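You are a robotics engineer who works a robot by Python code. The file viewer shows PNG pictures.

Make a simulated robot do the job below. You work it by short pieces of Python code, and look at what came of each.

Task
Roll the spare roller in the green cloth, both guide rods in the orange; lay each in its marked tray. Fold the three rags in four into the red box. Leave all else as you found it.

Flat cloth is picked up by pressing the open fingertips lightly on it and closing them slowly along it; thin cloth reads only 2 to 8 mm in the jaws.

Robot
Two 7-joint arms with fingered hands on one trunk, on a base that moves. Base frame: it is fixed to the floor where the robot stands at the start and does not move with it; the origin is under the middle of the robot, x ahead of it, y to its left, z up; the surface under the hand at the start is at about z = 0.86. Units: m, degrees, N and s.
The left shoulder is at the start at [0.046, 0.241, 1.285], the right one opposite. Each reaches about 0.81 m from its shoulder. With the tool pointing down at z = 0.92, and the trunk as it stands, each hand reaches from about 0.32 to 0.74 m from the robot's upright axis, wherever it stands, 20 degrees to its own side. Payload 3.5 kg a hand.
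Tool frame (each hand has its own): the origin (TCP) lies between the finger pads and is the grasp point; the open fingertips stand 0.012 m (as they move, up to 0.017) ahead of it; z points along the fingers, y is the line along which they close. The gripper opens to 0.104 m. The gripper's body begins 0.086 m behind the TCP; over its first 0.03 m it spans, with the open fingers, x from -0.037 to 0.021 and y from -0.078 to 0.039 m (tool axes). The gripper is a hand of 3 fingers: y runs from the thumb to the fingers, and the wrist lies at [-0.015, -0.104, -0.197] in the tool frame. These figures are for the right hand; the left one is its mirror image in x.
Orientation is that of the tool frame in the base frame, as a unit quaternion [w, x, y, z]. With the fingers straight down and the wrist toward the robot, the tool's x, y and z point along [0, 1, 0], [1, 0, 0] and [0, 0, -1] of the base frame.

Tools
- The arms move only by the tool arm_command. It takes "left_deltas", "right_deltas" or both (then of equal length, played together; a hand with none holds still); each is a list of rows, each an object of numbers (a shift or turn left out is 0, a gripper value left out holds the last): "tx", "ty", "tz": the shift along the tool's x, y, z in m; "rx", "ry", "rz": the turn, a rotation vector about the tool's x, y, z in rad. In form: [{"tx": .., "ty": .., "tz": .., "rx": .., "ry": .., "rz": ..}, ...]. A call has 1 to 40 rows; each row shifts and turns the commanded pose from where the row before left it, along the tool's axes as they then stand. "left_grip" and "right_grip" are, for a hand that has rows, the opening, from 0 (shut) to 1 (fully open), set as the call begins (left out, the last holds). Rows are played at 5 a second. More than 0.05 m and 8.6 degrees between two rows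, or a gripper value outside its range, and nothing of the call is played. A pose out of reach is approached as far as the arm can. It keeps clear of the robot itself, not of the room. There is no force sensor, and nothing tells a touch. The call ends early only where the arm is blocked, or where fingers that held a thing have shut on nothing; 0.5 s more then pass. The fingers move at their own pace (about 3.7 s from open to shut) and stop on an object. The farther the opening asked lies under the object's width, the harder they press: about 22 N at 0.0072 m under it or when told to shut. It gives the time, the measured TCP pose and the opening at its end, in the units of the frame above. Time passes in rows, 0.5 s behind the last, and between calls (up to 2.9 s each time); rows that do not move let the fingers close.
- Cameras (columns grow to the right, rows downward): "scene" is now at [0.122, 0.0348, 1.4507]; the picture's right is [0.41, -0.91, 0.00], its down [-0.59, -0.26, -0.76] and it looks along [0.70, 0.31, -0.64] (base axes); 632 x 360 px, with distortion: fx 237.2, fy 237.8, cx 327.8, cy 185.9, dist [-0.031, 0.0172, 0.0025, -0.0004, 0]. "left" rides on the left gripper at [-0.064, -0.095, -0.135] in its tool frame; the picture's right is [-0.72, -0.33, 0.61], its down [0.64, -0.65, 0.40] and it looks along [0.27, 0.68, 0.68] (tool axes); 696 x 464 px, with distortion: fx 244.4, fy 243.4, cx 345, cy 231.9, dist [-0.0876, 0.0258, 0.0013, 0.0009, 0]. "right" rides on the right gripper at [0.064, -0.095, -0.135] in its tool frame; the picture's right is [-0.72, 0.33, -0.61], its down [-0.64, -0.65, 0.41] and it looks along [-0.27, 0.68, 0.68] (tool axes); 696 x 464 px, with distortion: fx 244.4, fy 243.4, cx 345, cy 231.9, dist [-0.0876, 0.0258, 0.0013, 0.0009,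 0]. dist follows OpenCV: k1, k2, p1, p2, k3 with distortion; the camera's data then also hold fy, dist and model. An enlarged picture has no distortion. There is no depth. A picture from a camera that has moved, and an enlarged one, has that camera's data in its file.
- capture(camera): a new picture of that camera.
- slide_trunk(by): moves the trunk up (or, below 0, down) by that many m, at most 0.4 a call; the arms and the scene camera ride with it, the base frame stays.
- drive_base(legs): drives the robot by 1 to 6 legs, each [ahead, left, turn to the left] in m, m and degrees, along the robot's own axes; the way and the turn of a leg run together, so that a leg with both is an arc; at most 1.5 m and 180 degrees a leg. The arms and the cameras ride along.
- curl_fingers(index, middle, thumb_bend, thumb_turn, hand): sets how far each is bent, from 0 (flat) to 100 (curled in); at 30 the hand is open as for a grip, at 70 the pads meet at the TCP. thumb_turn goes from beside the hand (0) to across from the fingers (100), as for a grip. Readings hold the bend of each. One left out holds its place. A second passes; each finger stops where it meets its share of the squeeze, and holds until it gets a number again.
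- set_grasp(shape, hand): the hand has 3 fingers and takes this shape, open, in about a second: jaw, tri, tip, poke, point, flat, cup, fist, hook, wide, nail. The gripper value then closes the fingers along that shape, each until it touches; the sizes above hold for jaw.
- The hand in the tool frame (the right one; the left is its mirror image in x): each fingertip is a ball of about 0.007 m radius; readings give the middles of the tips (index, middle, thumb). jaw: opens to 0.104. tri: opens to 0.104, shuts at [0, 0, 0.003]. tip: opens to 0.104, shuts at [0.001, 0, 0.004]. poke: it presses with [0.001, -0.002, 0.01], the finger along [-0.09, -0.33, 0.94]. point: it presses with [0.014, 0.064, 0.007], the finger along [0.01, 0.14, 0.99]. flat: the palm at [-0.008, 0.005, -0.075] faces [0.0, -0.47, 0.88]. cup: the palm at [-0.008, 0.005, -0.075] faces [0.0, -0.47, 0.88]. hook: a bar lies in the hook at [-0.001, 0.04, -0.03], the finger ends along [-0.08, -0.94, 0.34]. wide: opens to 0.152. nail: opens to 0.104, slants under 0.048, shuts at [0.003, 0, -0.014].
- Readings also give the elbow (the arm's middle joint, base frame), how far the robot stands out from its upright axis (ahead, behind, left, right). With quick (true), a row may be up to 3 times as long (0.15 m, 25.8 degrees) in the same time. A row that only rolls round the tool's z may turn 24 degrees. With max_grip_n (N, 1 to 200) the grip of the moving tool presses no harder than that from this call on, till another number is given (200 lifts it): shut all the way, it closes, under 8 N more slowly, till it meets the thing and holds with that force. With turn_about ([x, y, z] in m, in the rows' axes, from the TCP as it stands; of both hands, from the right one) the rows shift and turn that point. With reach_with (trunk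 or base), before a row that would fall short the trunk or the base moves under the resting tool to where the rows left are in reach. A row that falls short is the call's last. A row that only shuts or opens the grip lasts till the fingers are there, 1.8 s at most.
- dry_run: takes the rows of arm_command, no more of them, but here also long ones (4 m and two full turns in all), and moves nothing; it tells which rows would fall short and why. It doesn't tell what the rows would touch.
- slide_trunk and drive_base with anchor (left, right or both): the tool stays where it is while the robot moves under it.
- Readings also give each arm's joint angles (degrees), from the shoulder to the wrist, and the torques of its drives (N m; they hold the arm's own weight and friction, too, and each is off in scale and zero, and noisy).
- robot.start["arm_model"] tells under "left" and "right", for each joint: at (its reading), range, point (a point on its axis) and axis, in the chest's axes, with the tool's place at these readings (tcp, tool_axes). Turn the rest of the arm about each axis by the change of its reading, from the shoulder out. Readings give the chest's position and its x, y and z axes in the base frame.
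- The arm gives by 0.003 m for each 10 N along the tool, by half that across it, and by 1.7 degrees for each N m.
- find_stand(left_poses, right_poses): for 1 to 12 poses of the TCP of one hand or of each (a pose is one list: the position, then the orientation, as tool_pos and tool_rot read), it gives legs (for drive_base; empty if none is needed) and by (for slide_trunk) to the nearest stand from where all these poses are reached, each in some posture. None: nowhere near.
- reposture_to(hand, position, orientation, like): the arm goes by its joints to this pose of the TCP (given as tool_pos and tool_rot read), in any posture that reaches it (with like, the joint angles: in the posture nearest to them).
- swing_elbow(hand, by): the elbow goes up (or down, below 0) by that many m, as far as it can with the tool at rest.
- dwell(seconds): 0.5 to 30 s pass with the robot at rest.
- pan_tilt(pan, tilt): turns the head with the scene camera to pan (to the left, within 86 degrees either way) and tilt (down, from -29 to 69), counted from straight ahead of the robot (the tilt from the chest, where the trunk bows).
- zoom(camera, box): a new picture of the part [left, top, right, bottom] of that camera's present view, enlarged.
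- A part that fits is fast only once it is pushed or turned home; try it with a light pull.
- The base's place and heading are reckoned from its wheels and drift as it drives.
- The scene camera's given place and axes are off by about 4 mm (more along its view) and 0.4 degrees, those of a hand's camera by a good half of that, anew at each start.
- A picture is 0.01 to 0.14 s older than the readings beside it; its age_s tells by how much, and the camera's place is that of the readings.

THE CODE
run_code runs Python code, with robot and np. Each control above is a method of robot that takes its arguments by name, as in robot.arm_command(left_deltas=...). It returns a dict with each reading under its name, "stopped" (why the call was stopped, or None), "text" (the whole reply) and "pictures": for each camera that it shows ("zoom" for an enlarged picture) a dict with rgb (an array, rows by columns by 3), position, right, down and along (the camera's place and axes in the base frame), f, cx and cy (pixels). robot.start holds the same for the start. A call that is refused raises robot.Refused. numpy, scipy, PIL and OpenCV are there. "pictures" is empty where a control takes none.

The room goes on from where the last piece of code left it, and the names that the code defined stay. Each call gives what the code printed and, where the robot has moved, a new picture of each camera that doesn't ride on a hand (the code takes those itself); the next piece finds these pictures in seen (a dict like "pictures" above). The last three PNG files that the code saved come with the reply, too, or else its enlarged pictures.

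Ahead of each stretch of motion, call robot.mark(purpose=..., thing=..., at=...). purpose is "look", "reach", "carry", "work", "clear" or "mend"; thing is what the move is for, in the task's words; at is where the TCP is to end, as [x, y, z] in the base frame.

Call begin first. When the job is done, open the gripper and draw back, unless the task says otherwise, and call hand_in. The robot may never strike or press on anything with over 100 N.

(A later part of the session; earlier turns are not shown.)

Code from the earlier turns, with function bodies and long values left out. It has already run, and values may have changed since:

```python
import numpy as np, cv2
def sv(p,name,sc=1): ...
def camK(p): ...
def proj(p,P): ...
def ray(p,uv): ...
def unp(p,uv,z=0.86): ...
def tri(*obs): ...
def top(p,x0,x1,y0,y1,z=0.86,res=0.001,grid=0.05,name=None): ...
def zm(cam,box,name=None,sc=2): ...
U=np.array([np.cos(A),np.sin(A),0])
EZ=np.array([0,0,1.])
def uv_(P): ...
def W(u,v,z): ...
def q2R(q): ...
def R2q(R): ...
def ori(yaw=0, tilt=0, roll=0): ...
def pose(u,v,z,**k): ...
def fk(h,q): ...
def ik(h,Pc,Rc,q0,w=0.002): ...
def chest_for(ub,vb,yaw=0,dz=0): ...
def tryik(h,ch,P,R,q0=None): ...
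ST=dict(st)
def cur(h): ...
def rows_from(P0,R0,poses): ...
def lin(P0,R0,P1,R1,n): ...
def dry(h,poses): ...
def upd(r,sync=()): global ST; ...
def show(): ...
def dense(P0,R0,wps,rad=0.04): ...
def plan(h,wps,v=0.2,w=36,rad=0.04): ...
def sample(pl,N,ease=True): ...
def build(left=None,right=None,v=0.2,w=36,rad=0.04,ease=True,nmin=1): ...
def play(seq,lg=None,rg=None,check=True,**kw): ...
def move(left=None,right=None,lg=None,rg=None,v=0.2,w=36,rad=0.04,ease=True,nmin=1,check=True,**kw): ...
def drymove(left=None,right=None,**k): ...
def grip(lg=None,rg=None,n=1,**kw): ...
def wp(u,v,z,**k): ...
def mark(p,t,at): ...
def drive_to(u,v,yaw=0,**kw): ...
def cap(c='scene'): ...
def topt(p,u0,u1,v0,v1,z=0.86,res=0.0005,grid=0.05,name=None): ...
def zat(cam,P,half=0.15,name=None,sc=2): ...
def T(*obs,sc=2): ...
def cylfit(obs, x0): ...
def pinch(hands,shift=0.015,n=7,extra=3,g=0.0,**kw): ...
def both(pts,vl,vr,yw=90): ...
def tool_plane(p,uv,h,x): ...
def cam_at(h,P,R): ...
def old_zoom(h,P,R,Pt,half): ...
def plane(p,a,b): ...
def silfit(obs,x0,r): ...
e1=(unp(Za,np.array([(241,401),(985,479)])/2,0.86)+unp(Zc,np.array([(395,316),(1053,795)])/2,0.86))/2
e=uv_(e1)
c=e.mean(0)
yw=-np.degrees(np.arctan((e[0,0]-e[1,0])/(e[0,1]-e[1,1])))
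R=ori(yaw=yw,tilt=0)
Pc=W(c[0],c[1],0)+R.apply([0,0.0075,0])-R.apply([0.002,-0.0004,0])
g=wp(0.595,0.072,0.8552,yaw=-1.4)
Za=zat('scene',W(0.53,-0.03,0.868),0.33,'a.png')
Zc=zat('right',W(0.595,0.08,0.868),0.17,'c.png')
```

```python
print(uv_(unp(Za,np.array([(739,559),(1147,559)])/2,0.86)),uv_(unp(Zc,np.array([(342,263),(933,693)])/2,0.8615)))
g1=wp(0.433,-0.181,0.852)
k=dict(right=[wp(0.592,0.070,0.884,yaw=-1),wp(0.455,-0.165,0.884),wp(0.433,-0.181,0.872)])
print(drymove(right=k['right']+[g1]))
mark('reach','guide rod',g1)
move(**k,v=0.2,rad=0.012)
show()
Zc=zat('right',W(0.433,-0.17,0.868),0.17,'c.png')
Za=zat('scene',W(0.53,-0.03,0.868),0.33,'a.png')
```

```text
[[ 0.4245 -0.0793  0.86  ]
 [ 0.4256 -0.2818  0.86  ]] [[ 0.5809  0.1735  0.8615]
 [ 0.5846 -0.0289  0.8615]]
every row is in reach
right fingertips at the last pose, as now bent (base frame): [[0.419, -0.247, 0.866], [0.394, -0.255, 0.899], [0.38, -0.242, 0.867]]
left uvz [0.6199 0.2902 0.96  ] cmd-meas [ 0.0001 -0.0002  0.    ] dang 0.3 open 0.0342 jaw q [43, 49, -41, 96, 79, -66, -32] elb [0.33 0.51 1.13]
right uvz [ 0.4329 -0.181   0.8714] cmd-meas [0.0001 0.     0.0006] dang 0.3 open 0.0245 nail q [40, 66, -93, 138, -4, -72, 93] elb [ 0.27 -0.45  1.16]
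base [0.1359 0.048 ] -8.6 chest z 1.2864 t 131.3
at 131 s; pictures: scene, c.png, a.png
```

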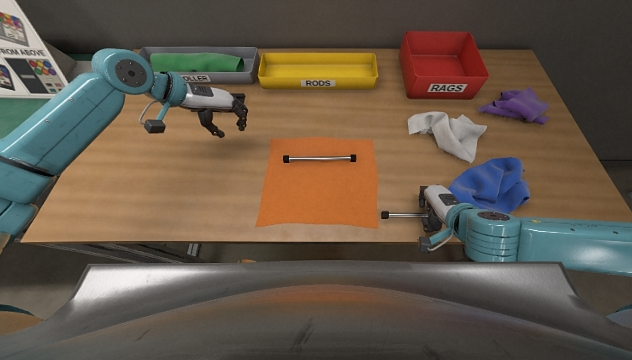

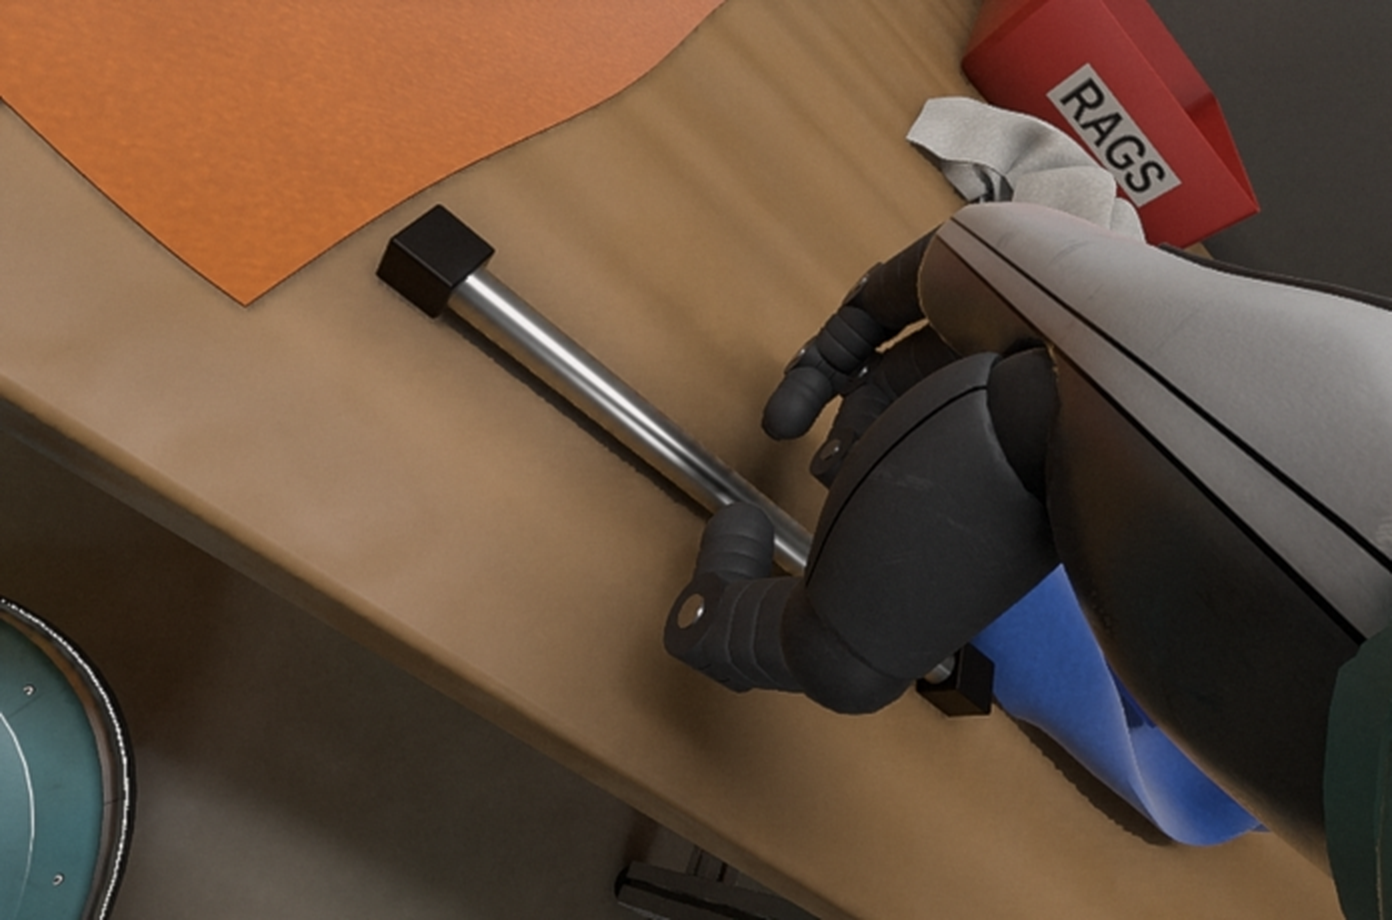

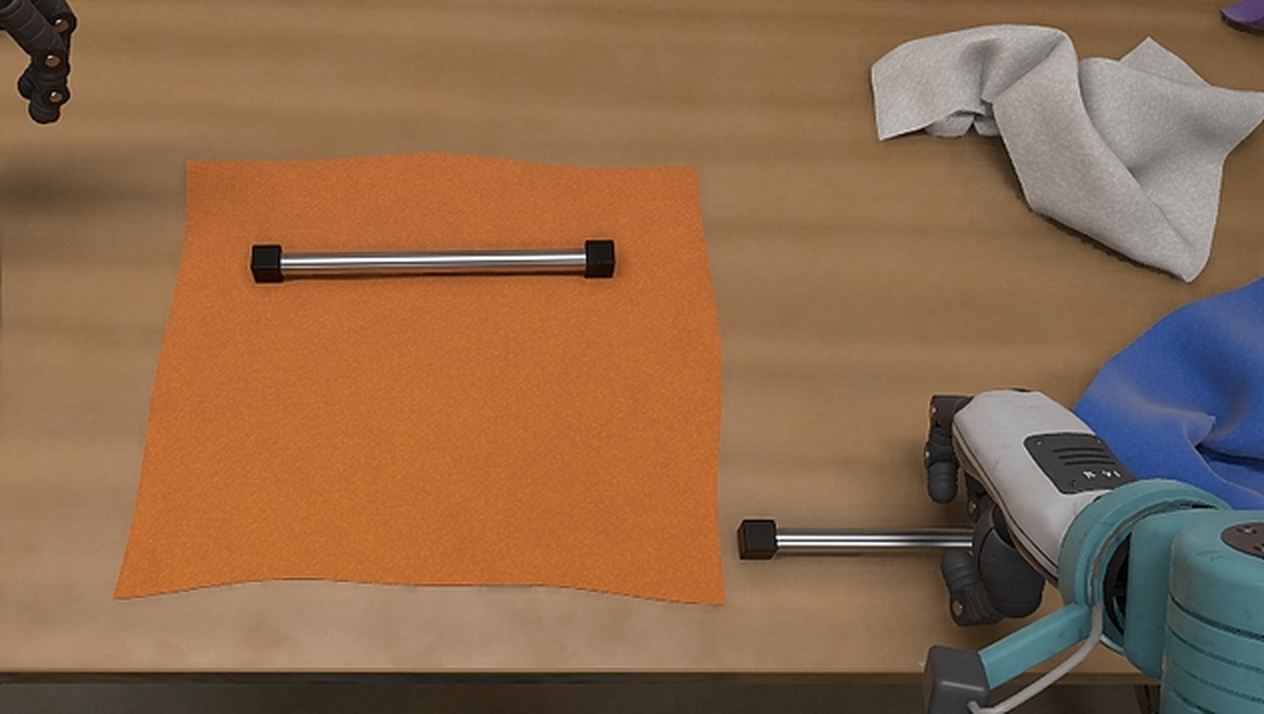

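```python
e=uv_((unp(Za,np.array([(739,559),(1147,559)])/2,0.86)+unp(Zc,np.array([(376,273),(948,716)])/2,0.86))/2); print(e, uv_(unp(Zc,np.array([(376,273),(948,716)])/2,0.86)))
c=e.mean(0); yw=-np.degrees(np.arctan((e[0,0]-e[1,0])/(e[0,1]-e[1,1]))); print(c,yw)
R=ori(yaw=yw); Pc=W(c[0],c[1],0)+R.apply([0,0.0075,0])-R.apply([0.002,-0.0004,0]); Pc[2]=0.8518
mark('reach','guide rod',Pc)
move(right=[(Pc,R)],v=0.04)
show()
grip(rg=0.0,n=8,max_grip_n=5)
mark('carry','guide rod',W(0.545,0.072,0.856))
play({'right':[(Pc+EZ*0.007-U*0.001,R),(Pc+EZ*0.014-U*0.002,R)]},check=False)
show(); print(ST['right_fingertips'])
Zc=zat('right',W(0.433,-0.17,0.868),0.17,'c.png')
Za=zat('scene',W(0.53,-0.03,0.868),0.33,'a.png')
print(uv_(unp(Za,np.array([(254,282),(614,277),(187,161),(697,166),(114,599),(724,604)])/2,0.8615)))
```

```text
[[ 0.4228 -0.0804  0.86  ]
 [ 0.4228 -0.2823  0.86  ]] [[ 0.4211 -0.0815  0.86  ]
 [ 0.4199 -0.2828  0.86  ]]
[ 0.4228  -0.18135  0.86   ] -0.0
left uvz [0.6198 0.2902 0.9602] cmd-meas [ 0.0002 -0.0002 -0.0002] dang 0.3 open 0.0342 jaw q [43, 49, -41, 96, 79, -66, -32] elb [0.33 0.51 1.13]
right uvz [ 0.4309 -0.1833  0.8525] cmd-meas [-0.0002 -0.0001 -0.0007] dang 0.4 open 0.0246 nail q [41, 65, -96, 135, -6, -70, 95] elb [ 0.27 -0.45  1.16]
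base [0.1359 0.0479] -8.6 chest z 1.2859 t 132.8
left uvz [0.62   0.2901 0.9602] cmd-meas [ 0.     -0.0001 -0.0002] dang 0.3 open 0.0342 jaw q [43, 49, -41, 96, 79, -66, -32] elb [0.33 0.51 1.13]
right uvz [ 0.429  -0.1834  0.8655] cmd-meas [-0.0003  0.      0.0003] dang 0.3 open 0.0083 nail q [41, 66, -95, 138, -5, -71, 94] elb [ 0.27 -0.45  1.17]
base [0.1359 0.048 ] -8.6 chest z 1.2858 t 136.4
[[0.0024, 0.01, -0.0137], [-0.009, -0.0035, -0.0558], [0.0014, -0.0122, -0.0145]]
[[ 0.5825  0.1749  0.8615]
 [ 0.5868 -0.0247  0.8615]
 [ 0.6649  0.2213  0.8615]
 [ 0.6629 -0.0767  0.8615]
 [ 0.402   0.2273  0.8615]
 [ 0.4012 -0.0695  0.8615]]
at 136 s; pictures: scene, c.png, a.png
```

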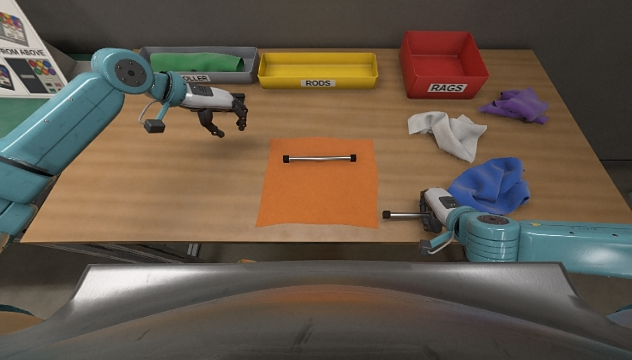

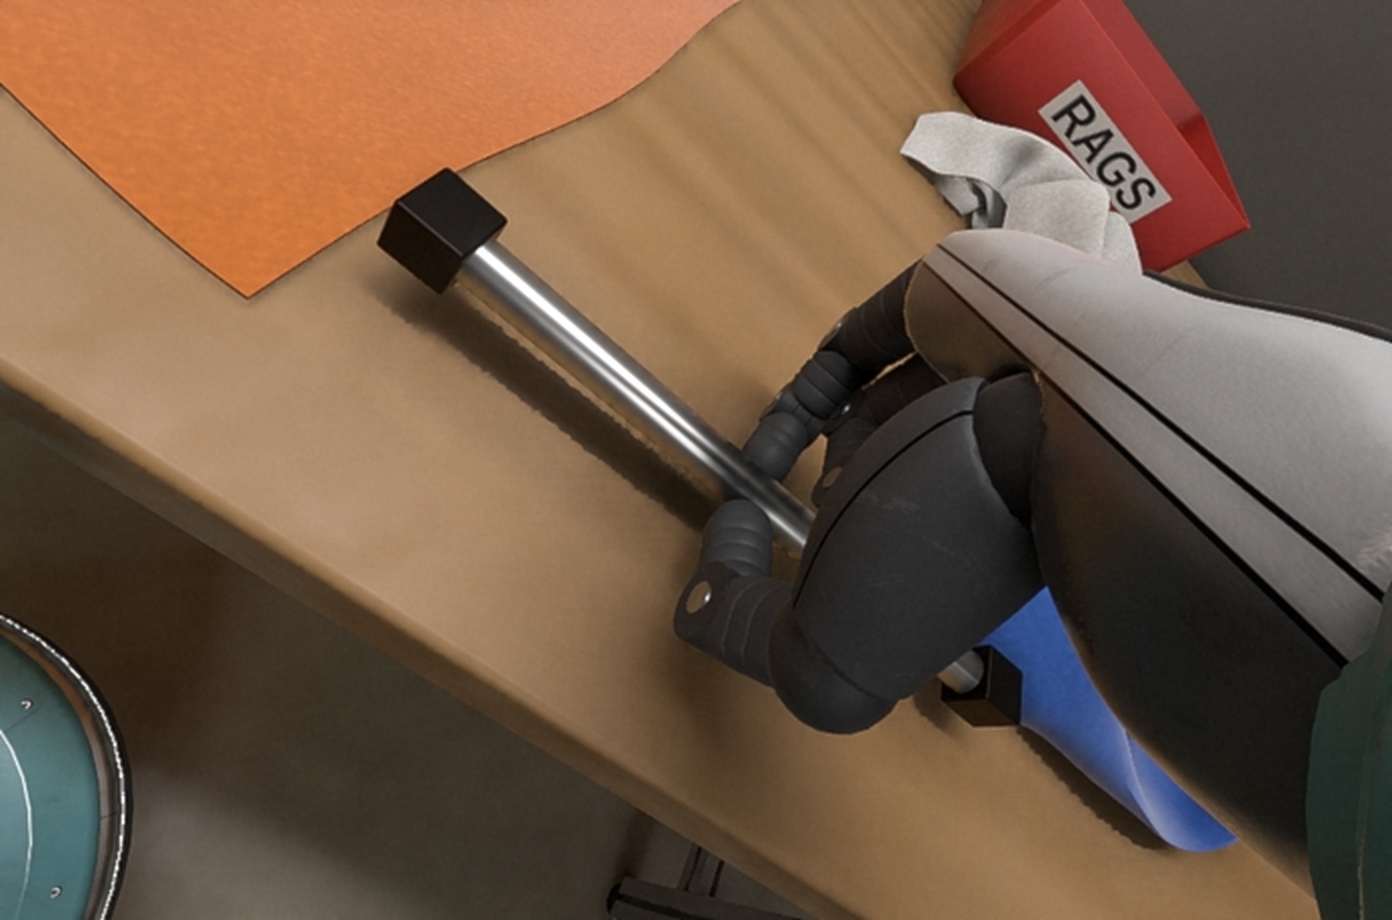

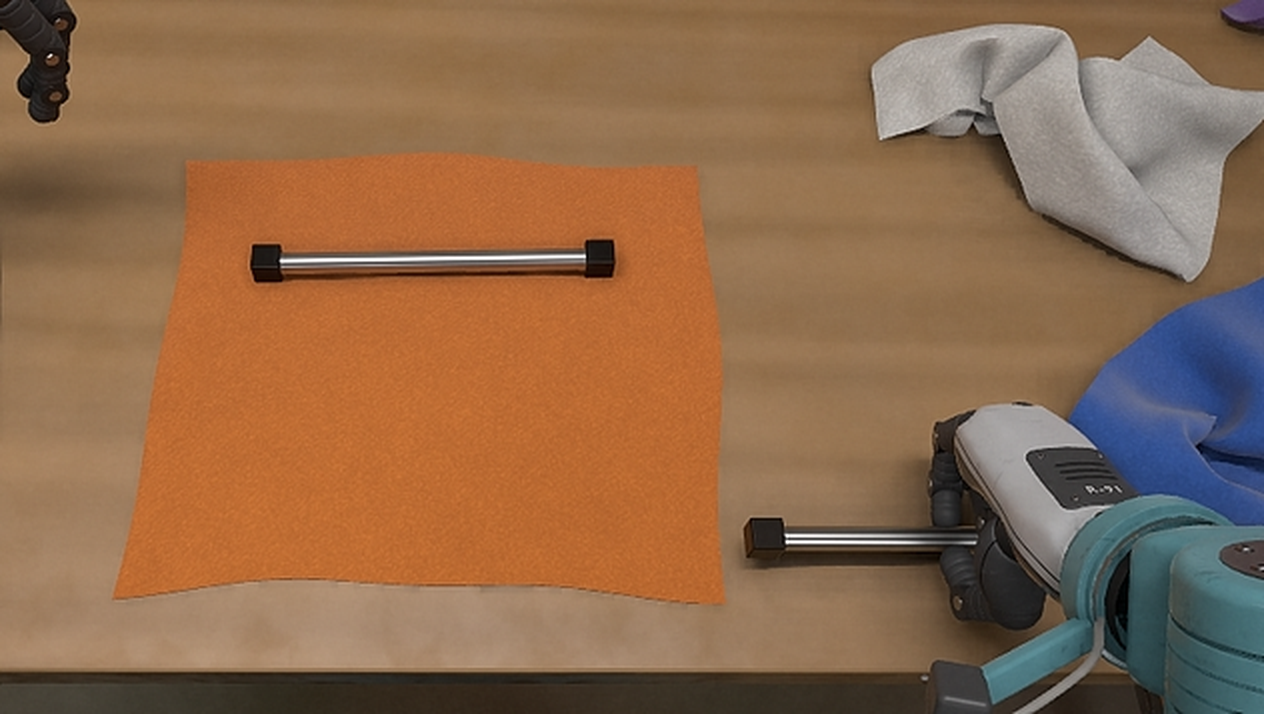

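```python
g=wp(0.546,0.0725,0.8552,yaw=0)
mark('carry','guide rod',g)
move(right=[wp(0.435,-0.15,0.871),wp(0.544,0.070,0.871),g],v=0.09,rad=0.01)
show(); print(ST['right_fingertips'])
mark('clear','guide rod',g)
grip(rg=0.19,n=3)
move(right=[wp(0.546,0.0725,0.875),wp(0.562,0.075,0.905)],v=0.12,rad=0.01)
upd(robot.set_grasp(shape='jaw',hand='right'))
show()
Za=zat('scene',W(0.53,-0.03,0.868),0.33,'a.png')
Zc=zat('right',W(0.57,0.08,0.868),0.17,'c.png')
Zb=zat('left',W(0.57,0.08,0.868),0.15,'b.png')
```

```text
left uvz [0.6199 0.2902 0.9601] cmd-meas [ 0.0001 -0.0002 -0.0001] dang 0.3 open 0.0342 jaw q [43, 49, -41, 96, 78, -66, -32] elb [0.33 0.51 1.13]
right uvz [0.5463 0.0726 0.8548] cmd-meas [-0.0003 -0.0001  0.0004] dang 0.3 open 0.0082 nail q [50, 11, -87, 97, 9, -87, 87] elb [ 0.4  -0.22  1.08]
base [0.1359 0.0479] -8.6 chest z 1.2868 t 140.6
[[0.0024, 0.01, -0.0137], [-0.009, -0.0035, -0.0558], [0.0014, -0.0122, -0.0145]]
left uvz [0.6199 0.2902 0.9601] cmd-meas [ 0.0001 -0.0002 -0.0001] dang 0.3 open 0.0342 jaw q [43, 49, -41, 96, 79, -66, -32] elb [0.33 0.51 1.13]
right uvz [0.5618 0.0749 0.9046] cmd-meas [0.0002 0.0001 0.0004] dang 0.3 open 0.0974 jaw q [54, 11, -84, 101, 14, -92, 84] elb [ 0.42 -0.22  1.1 ]
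base [0.1359 0.0479] -8.6 chest z 1.2863 t 144.5
at 145 s; pictures: scene, a.png, c.png, b.png
```

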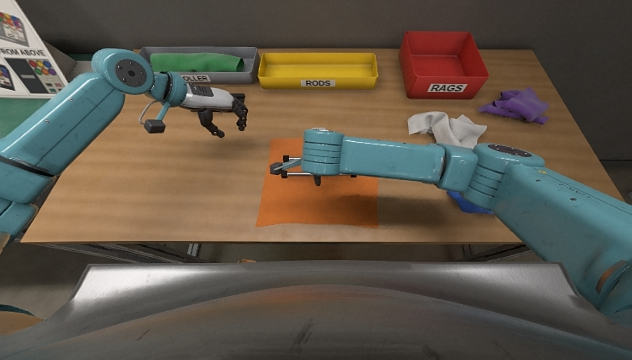

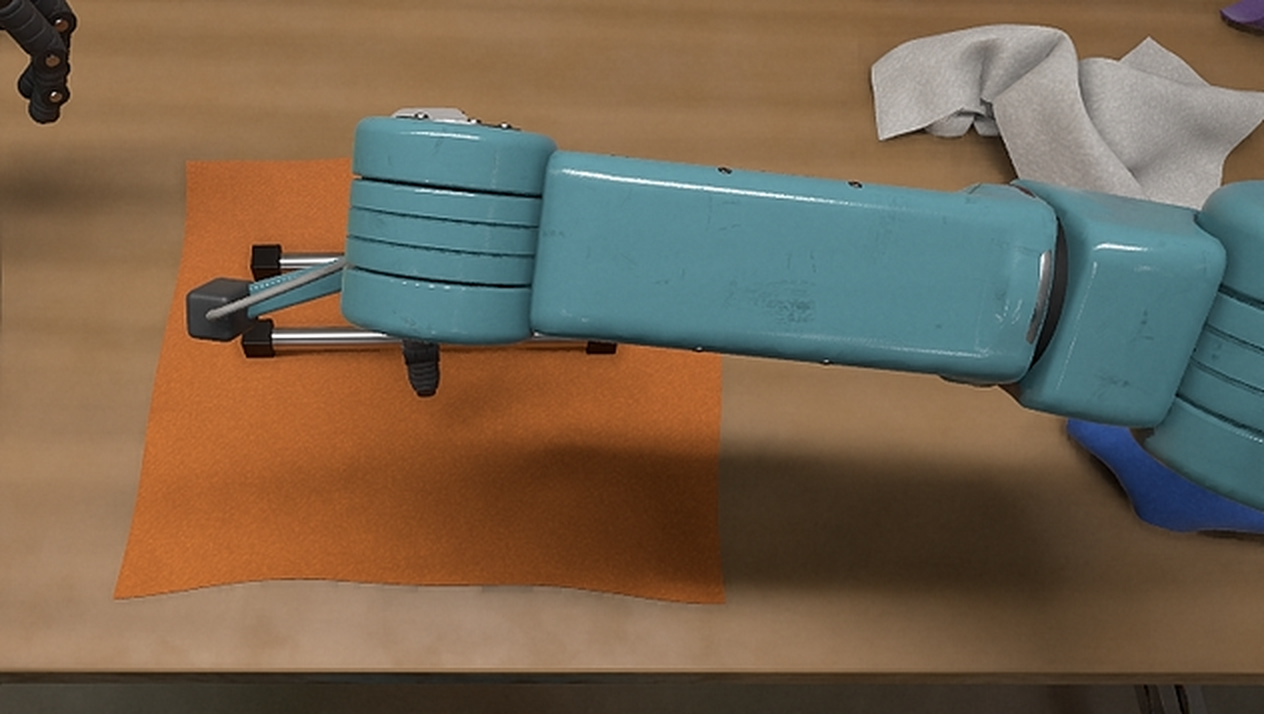

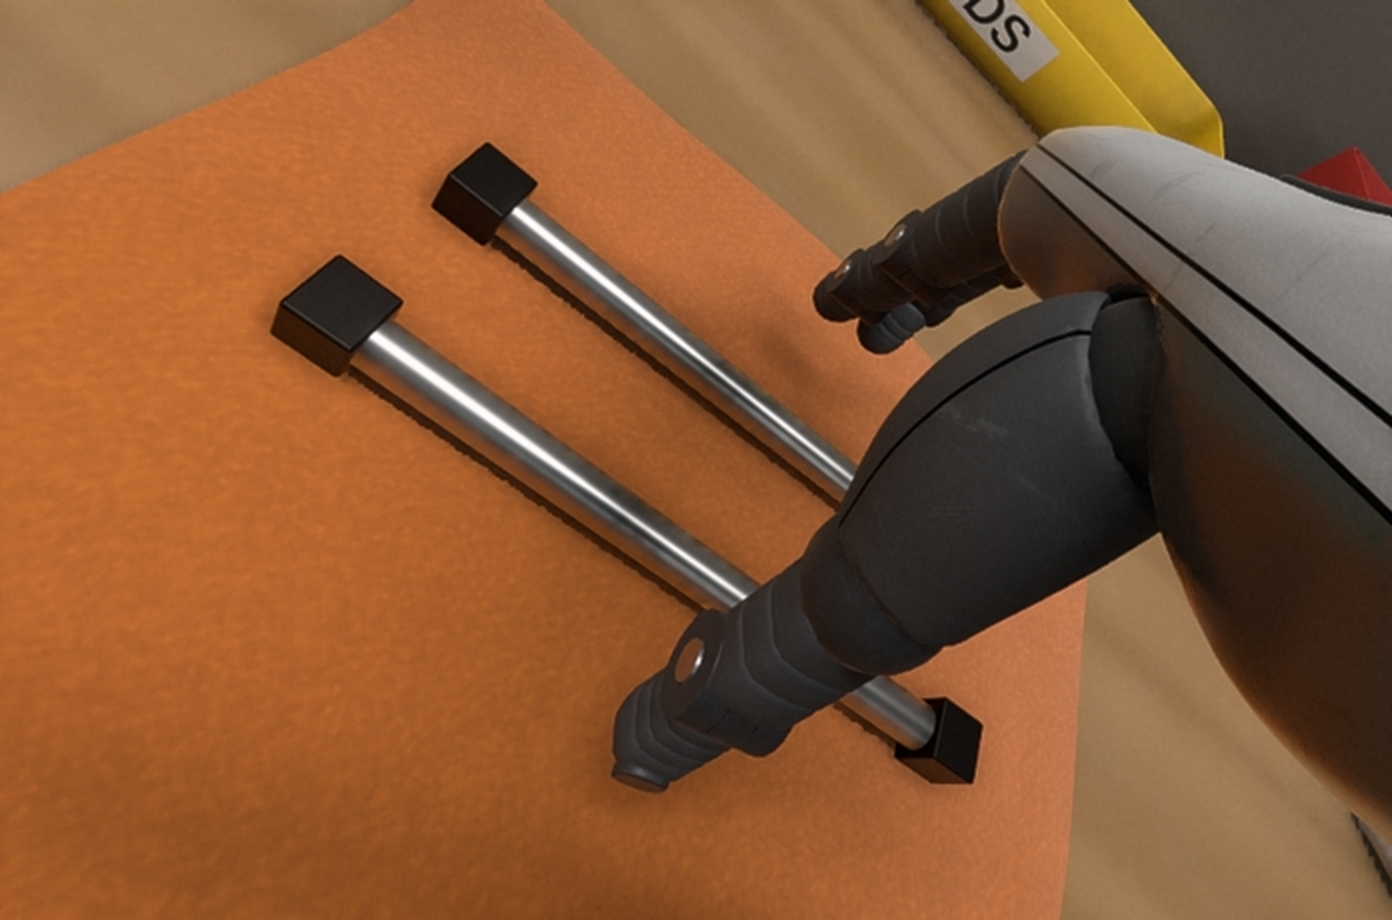

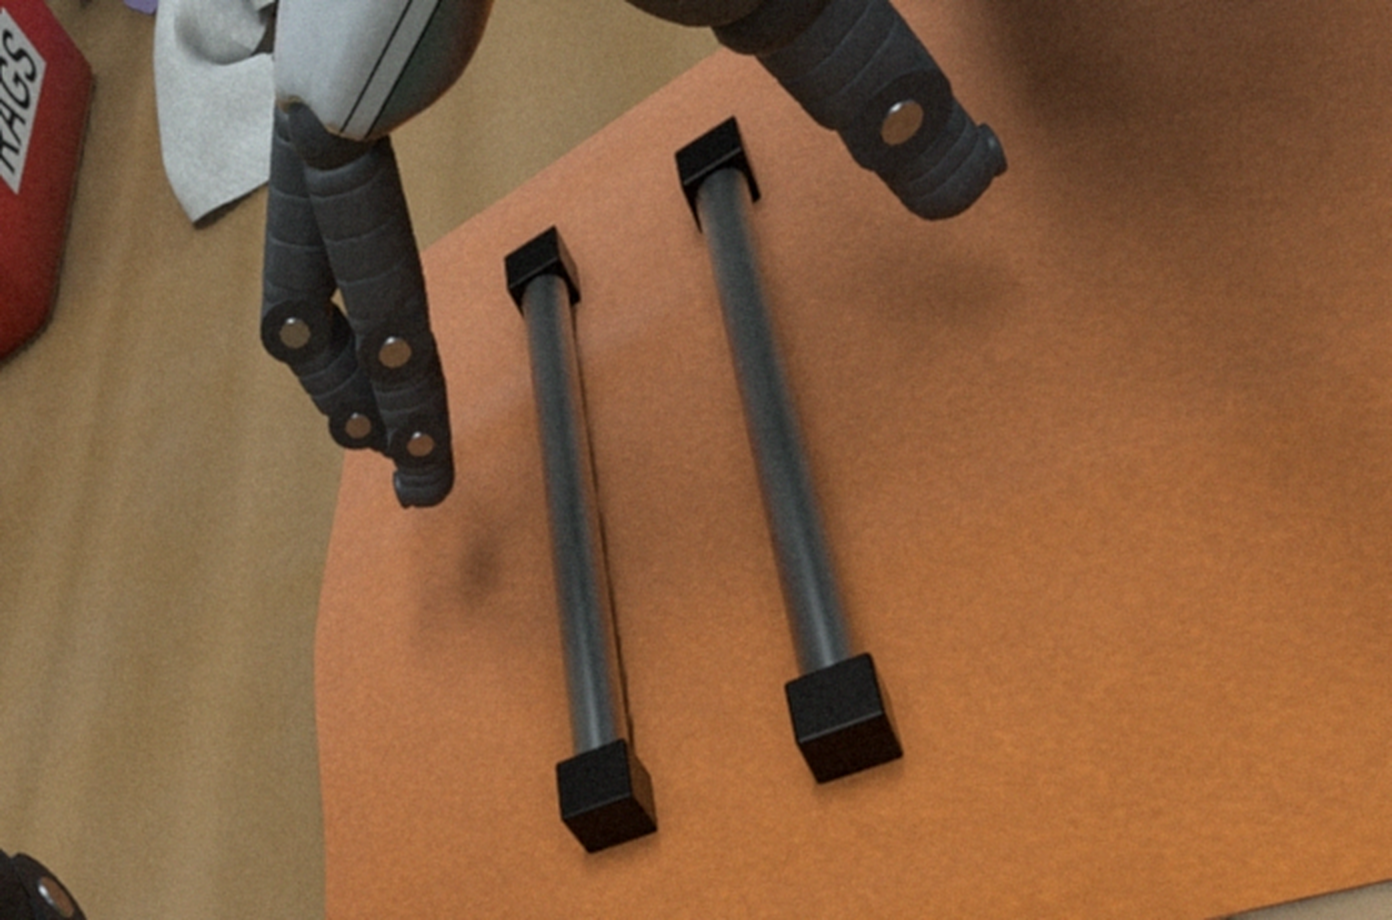

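```python
g=wp(0.583,0.076,0.8748,yaw=-0.5)
mark('work','guide rods',g)
move(right=[wp(0.582,0.076,0.892,yaw=-0.5),g],v=0.07,rad=0.008)
grip(rg=0.25,n=15,max_grip_n=8)
show()
Zc=zat('right',W(0.58,0.08,0.868),0.17,'c.png')
Zb=zat('left',W(0.58,0.08,0.868),0.15,'b.png')
```

```text
left uvz [0.6198 0.2901 0.9601] cmd-meas [ 0.0002 -0.0001 -0.0001] dang 0.3 open 0.0342 jaw q [43, 49, -41, 96, 79, -66, -32] elb [0.33 0.51 1.13]
right uvz [0.5832 0.0761 0.8749] cmd-meas [-0.0002 -0.0001 -0.0001] dang 0.2 open 0.0259 jaw q [53, 10, -84, 93, 13, -85, 83] elb [ 0.41 -0.21  1.09]
base [0.1359 0.0479] -8.6 chest z 1.2863 t 151.8
at 152 s; pictures: scene, c.png, b.png
```

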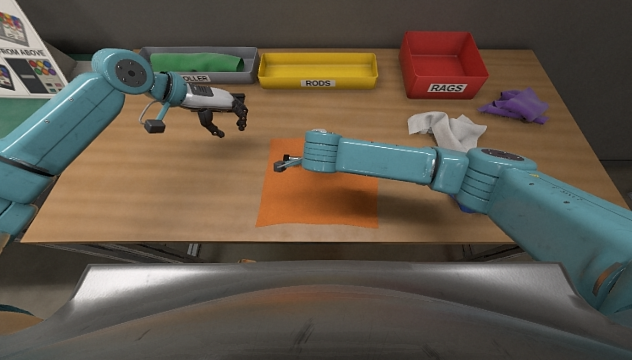

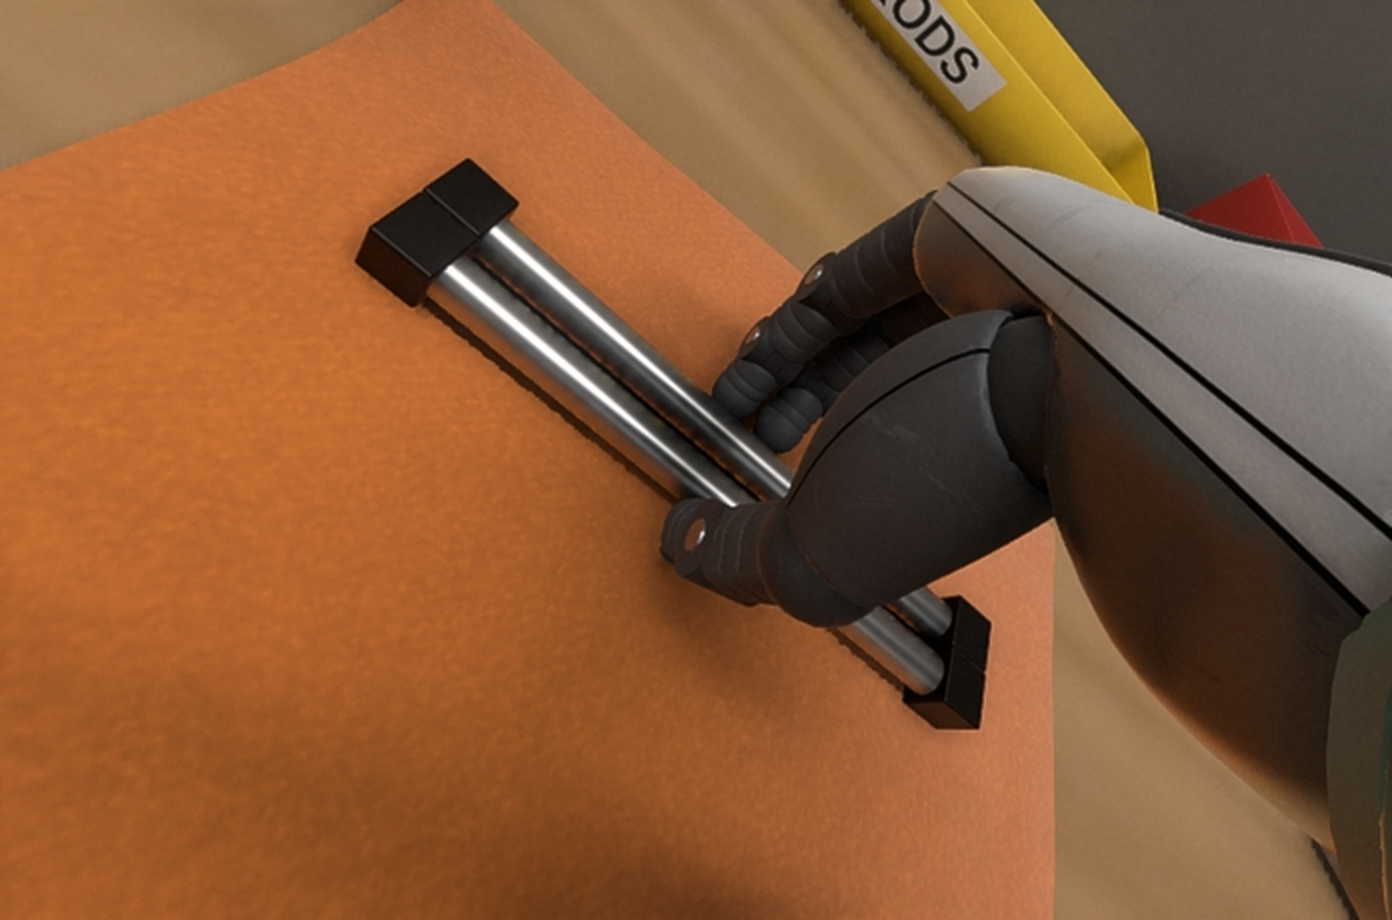

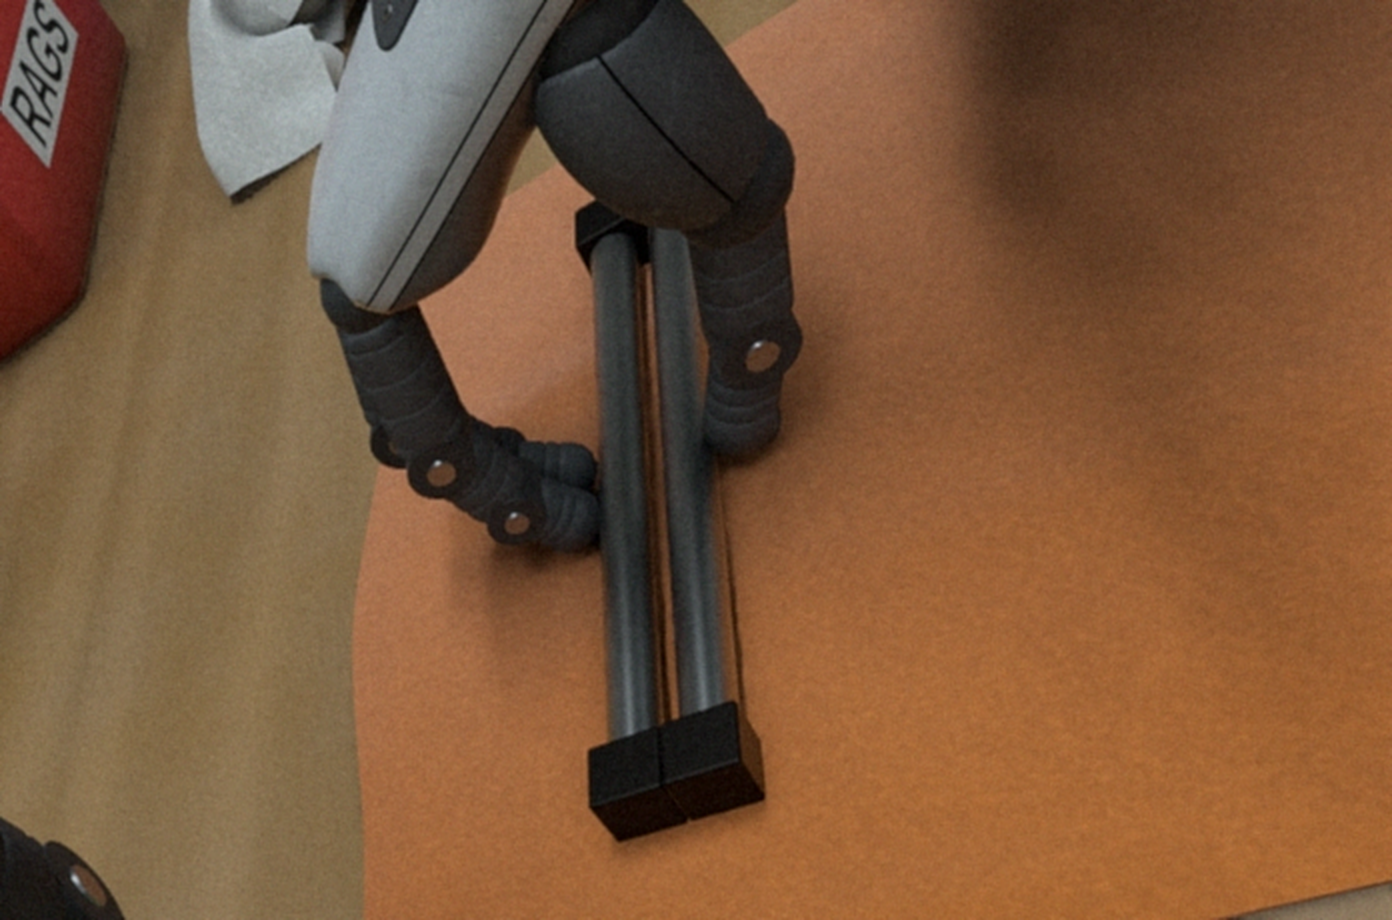

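```python
gl=wp(0.648,0.189,0.8703,yaw=-90); gr=wp(0.646,-0.044,0.8703,yaw=90)
mark('clear','guide rods',W(0.583,0.076,0.905))
grip(rg=0.33,n=1,max_grip_n=200)
mark('reach','orange cloth',gr)
k=dict(left=[wp(0.645,0.21,0.92,yaw=-85),wp(0.648,0.189,0.89,yaw=-90),gl],right=[wp(0.585,0.075,0.905,yaw=3),wp(0.64,-0.035,0.91,yaw=80),wp(0.646,-0.044,0.89,yaw=90),gr])
print(drymove(**k,w=42))
move(**k,w=42,v=0.15,rad=0.012)
show(); print(ST['left_fingertips'],ST['right_fingertips'])
Za=zat('scene',W(0.6,0.075,0.87),0.3,'a.png')
Zb=zat('left',W(0.648,0.19,0.87),0.1,'b.png')
Zc=zat('right',W(0.646,-0.044,0.87),0.1,'c.png')
```

```text
every row is in reach
left fingertips at the last pose, as now bent (base frame): [[0.66, 0.063, 0.866], [0.677, 0.06, 0.866], [0.674, 0.11, 0.867]]
right fingertips at the last pose, as now bent (base frame): [[0.629, -0.12, 0.866], [0.646, -0.122, 0.866], [0.628, -0.169, 0.867]]
left uvz [0.6477 0.1884 0.8722] cmd-meas [ 0.0003  0.0006 -0.0019] dang 0.4 open 0.0342 jaw q [52, 23, -50, 61, 83, -72, -72] elb [0.4  0.39 1.11]
right uvz [ 0.6461 -0.0435  0.8726] cmd-meas [-0.0001 -0.0005 -0.0023] dang 0.4 open 0.0326 jaw q [67, 26, -84, 62, 107, -54, -68] elb [ 0.44 -0.29  1.16]
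base [0.1359 0.0479] -8.6 chest z 1.2871 t 155.7
[[-0.0063, 0.0237, 0.0045], [0.0113, 0.0241, 0.0034], [-0.0002, -0.0256, 0.0032]] [[0.0051, 0.024, 0.0041], [-0.0115, 0.024, 0.0039], [0.0004, -0.0252, 0.0029]]
at 156 s; pictures: scene, a.png, b.png, c.png
```

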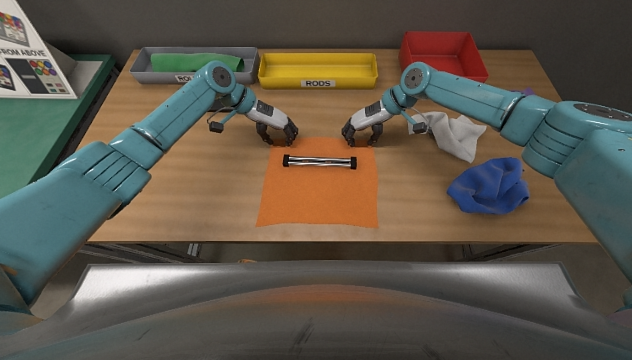

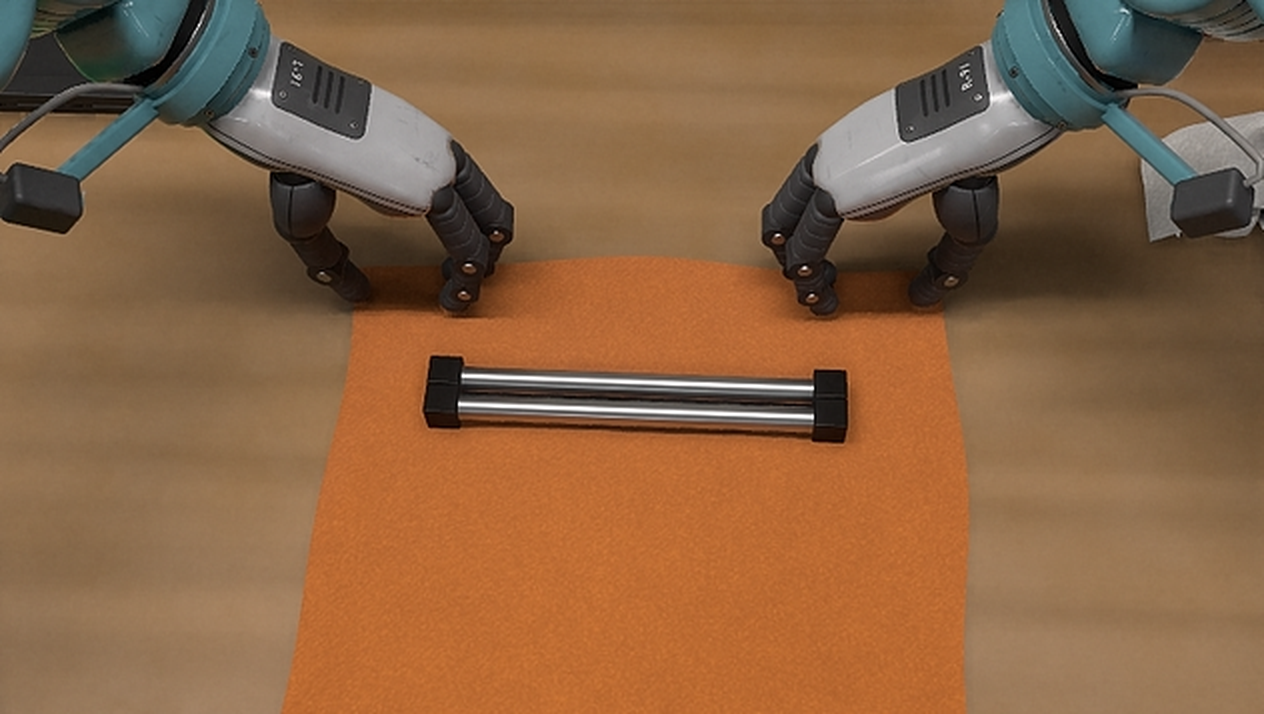

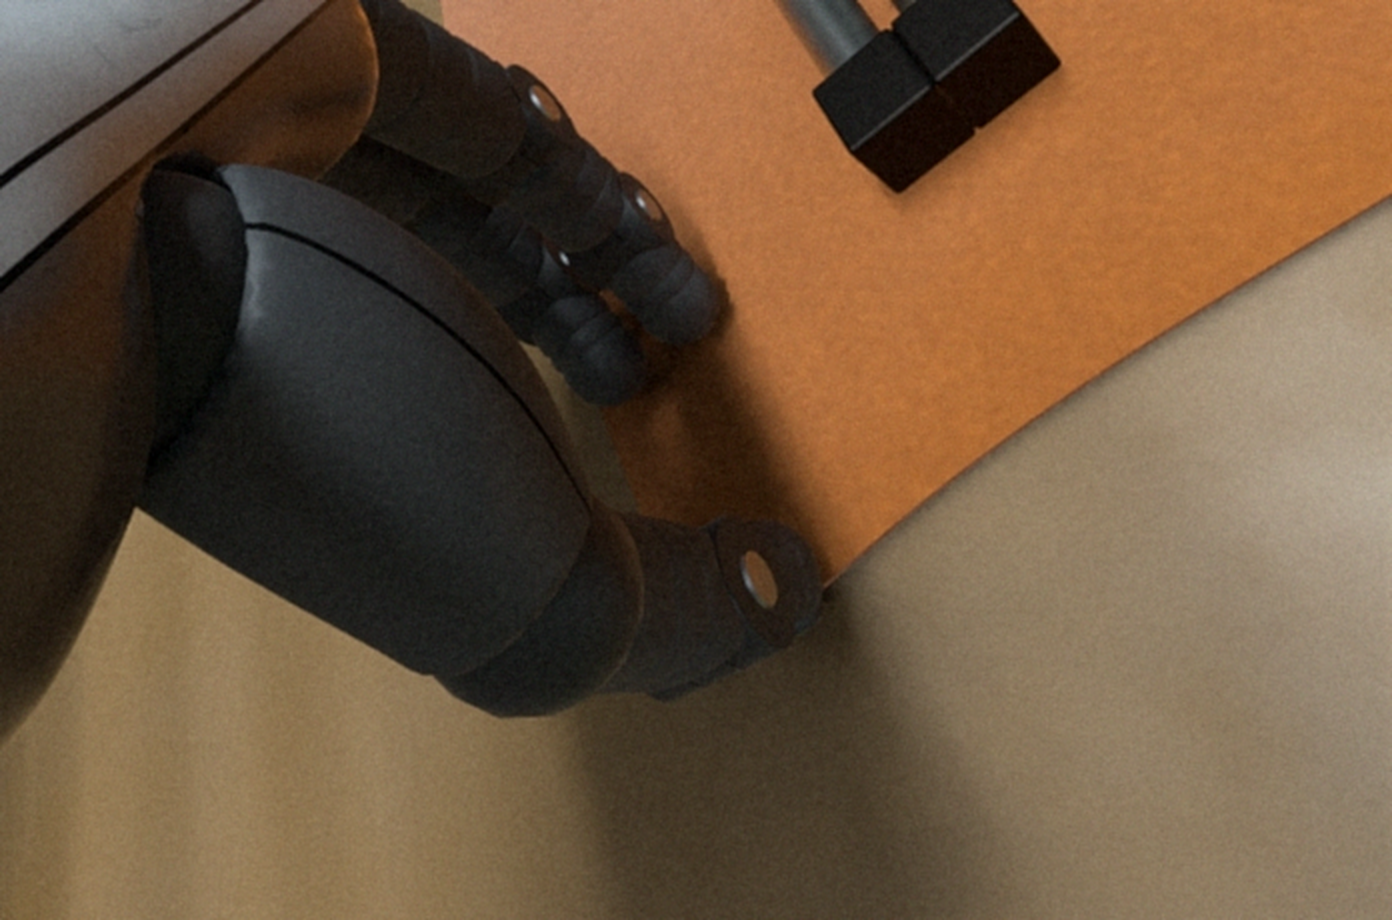

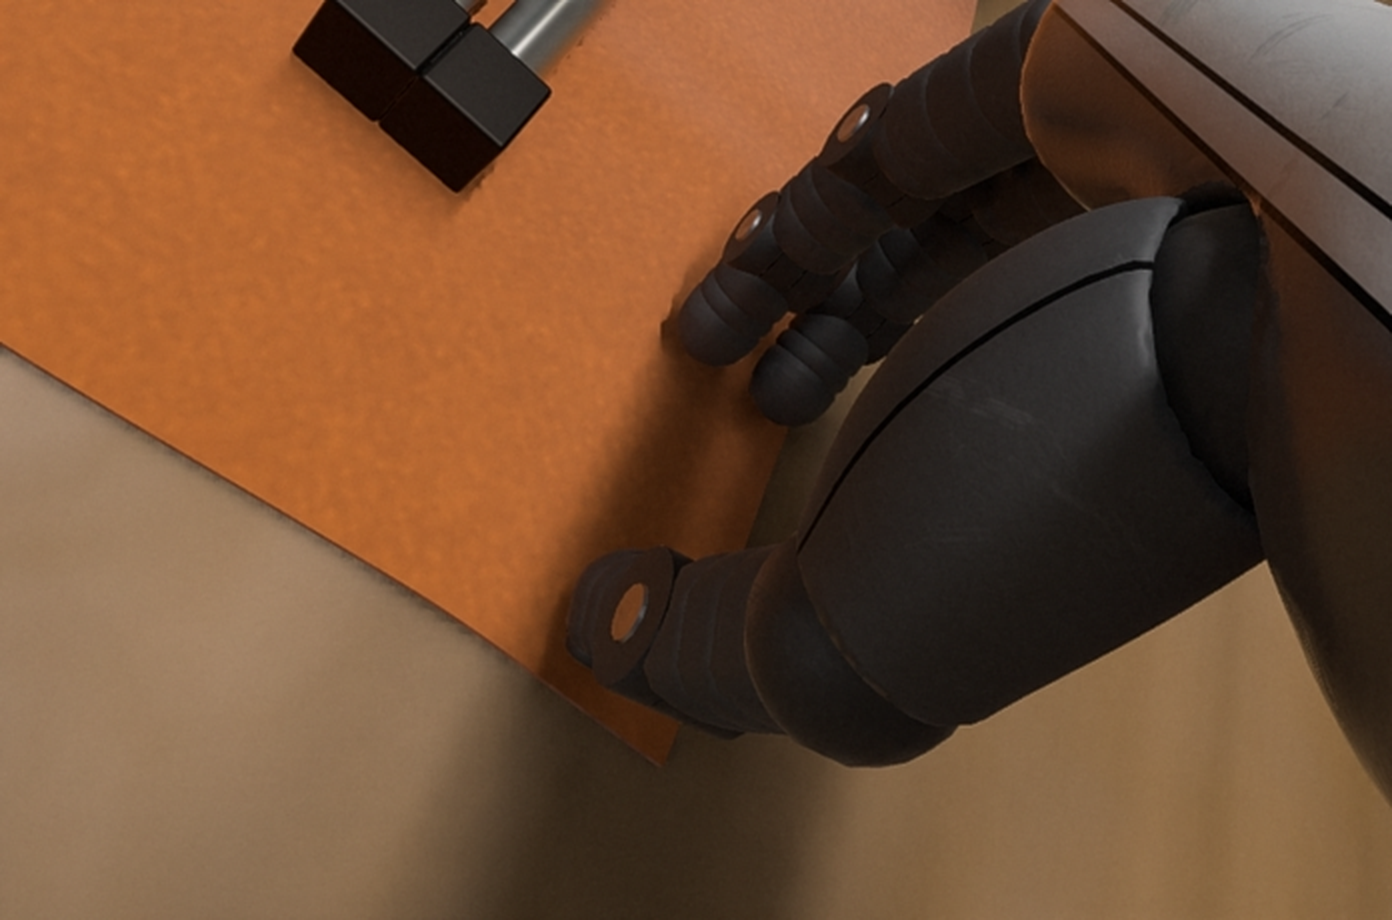

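```python
mark('work','orange cloth',W(0.572,0.176,0.893))
pinch(['left','right'],0.013)
show()
k=both([(0.640,0.893,-10),(0.610,0.905,-30),(0.574,0.895,-45)],0.177,-0.032)
move(**k,v=0.06,w=30,rad=0.015)
show()
Za=zat('scene',W(0.6,0.075,0.87),0.3,'a.png')
Zb=zat('left',W(0.58,0.16,0.88),0.1,'b.png')
Zc=zat('right',W(0.58,-0.02,0.88),0.1,'c.png')
```

```text
left uvz [0.6494 0.1739 0.8736] cmd-meas [-0.0014  0.0021 -0.0033] dang 0.5 open 0.0 jaw q [52, 22, -51, 61, 82, -71, -70] elb [0.41 0.38 1.11]
right uvz [ 0.6477 -0.0289  0.8734] cmd-meas [-0.0017 -0.0021 -0.0031] dang 0.7 open 0.0 jaw q [67, 24, -84, 61, 106, -53, -67] elb [ 0.44 -0.28  1.16]
base [0.1359 0.0479] -8.6 chest z 1.287 t 158.1
left uvz [0.5743 0.1755 0.8957] cmd-meas [-0.0003  0.0015 -0.0007] dang 0.3 open 0.0 jaw q [18, 43, -47, 116, 34, -35, -53] elb [0.25 0.48 1.06]
right uvz [ 0.5743 -0.0309  0.8947] cmd-meas [-0.0003 -0.0011  0.0003] dang 0.2 open 0.0 jaw q [43, 46, -79, 115, 10, -33, -14] elb [ 0.33 -0.38  1.11]
base [0.1359 0.0479] -8.6 chest z 1.2871 t 160.8
at 161 s; pictures: scene, a.png, b.png, c.png
```

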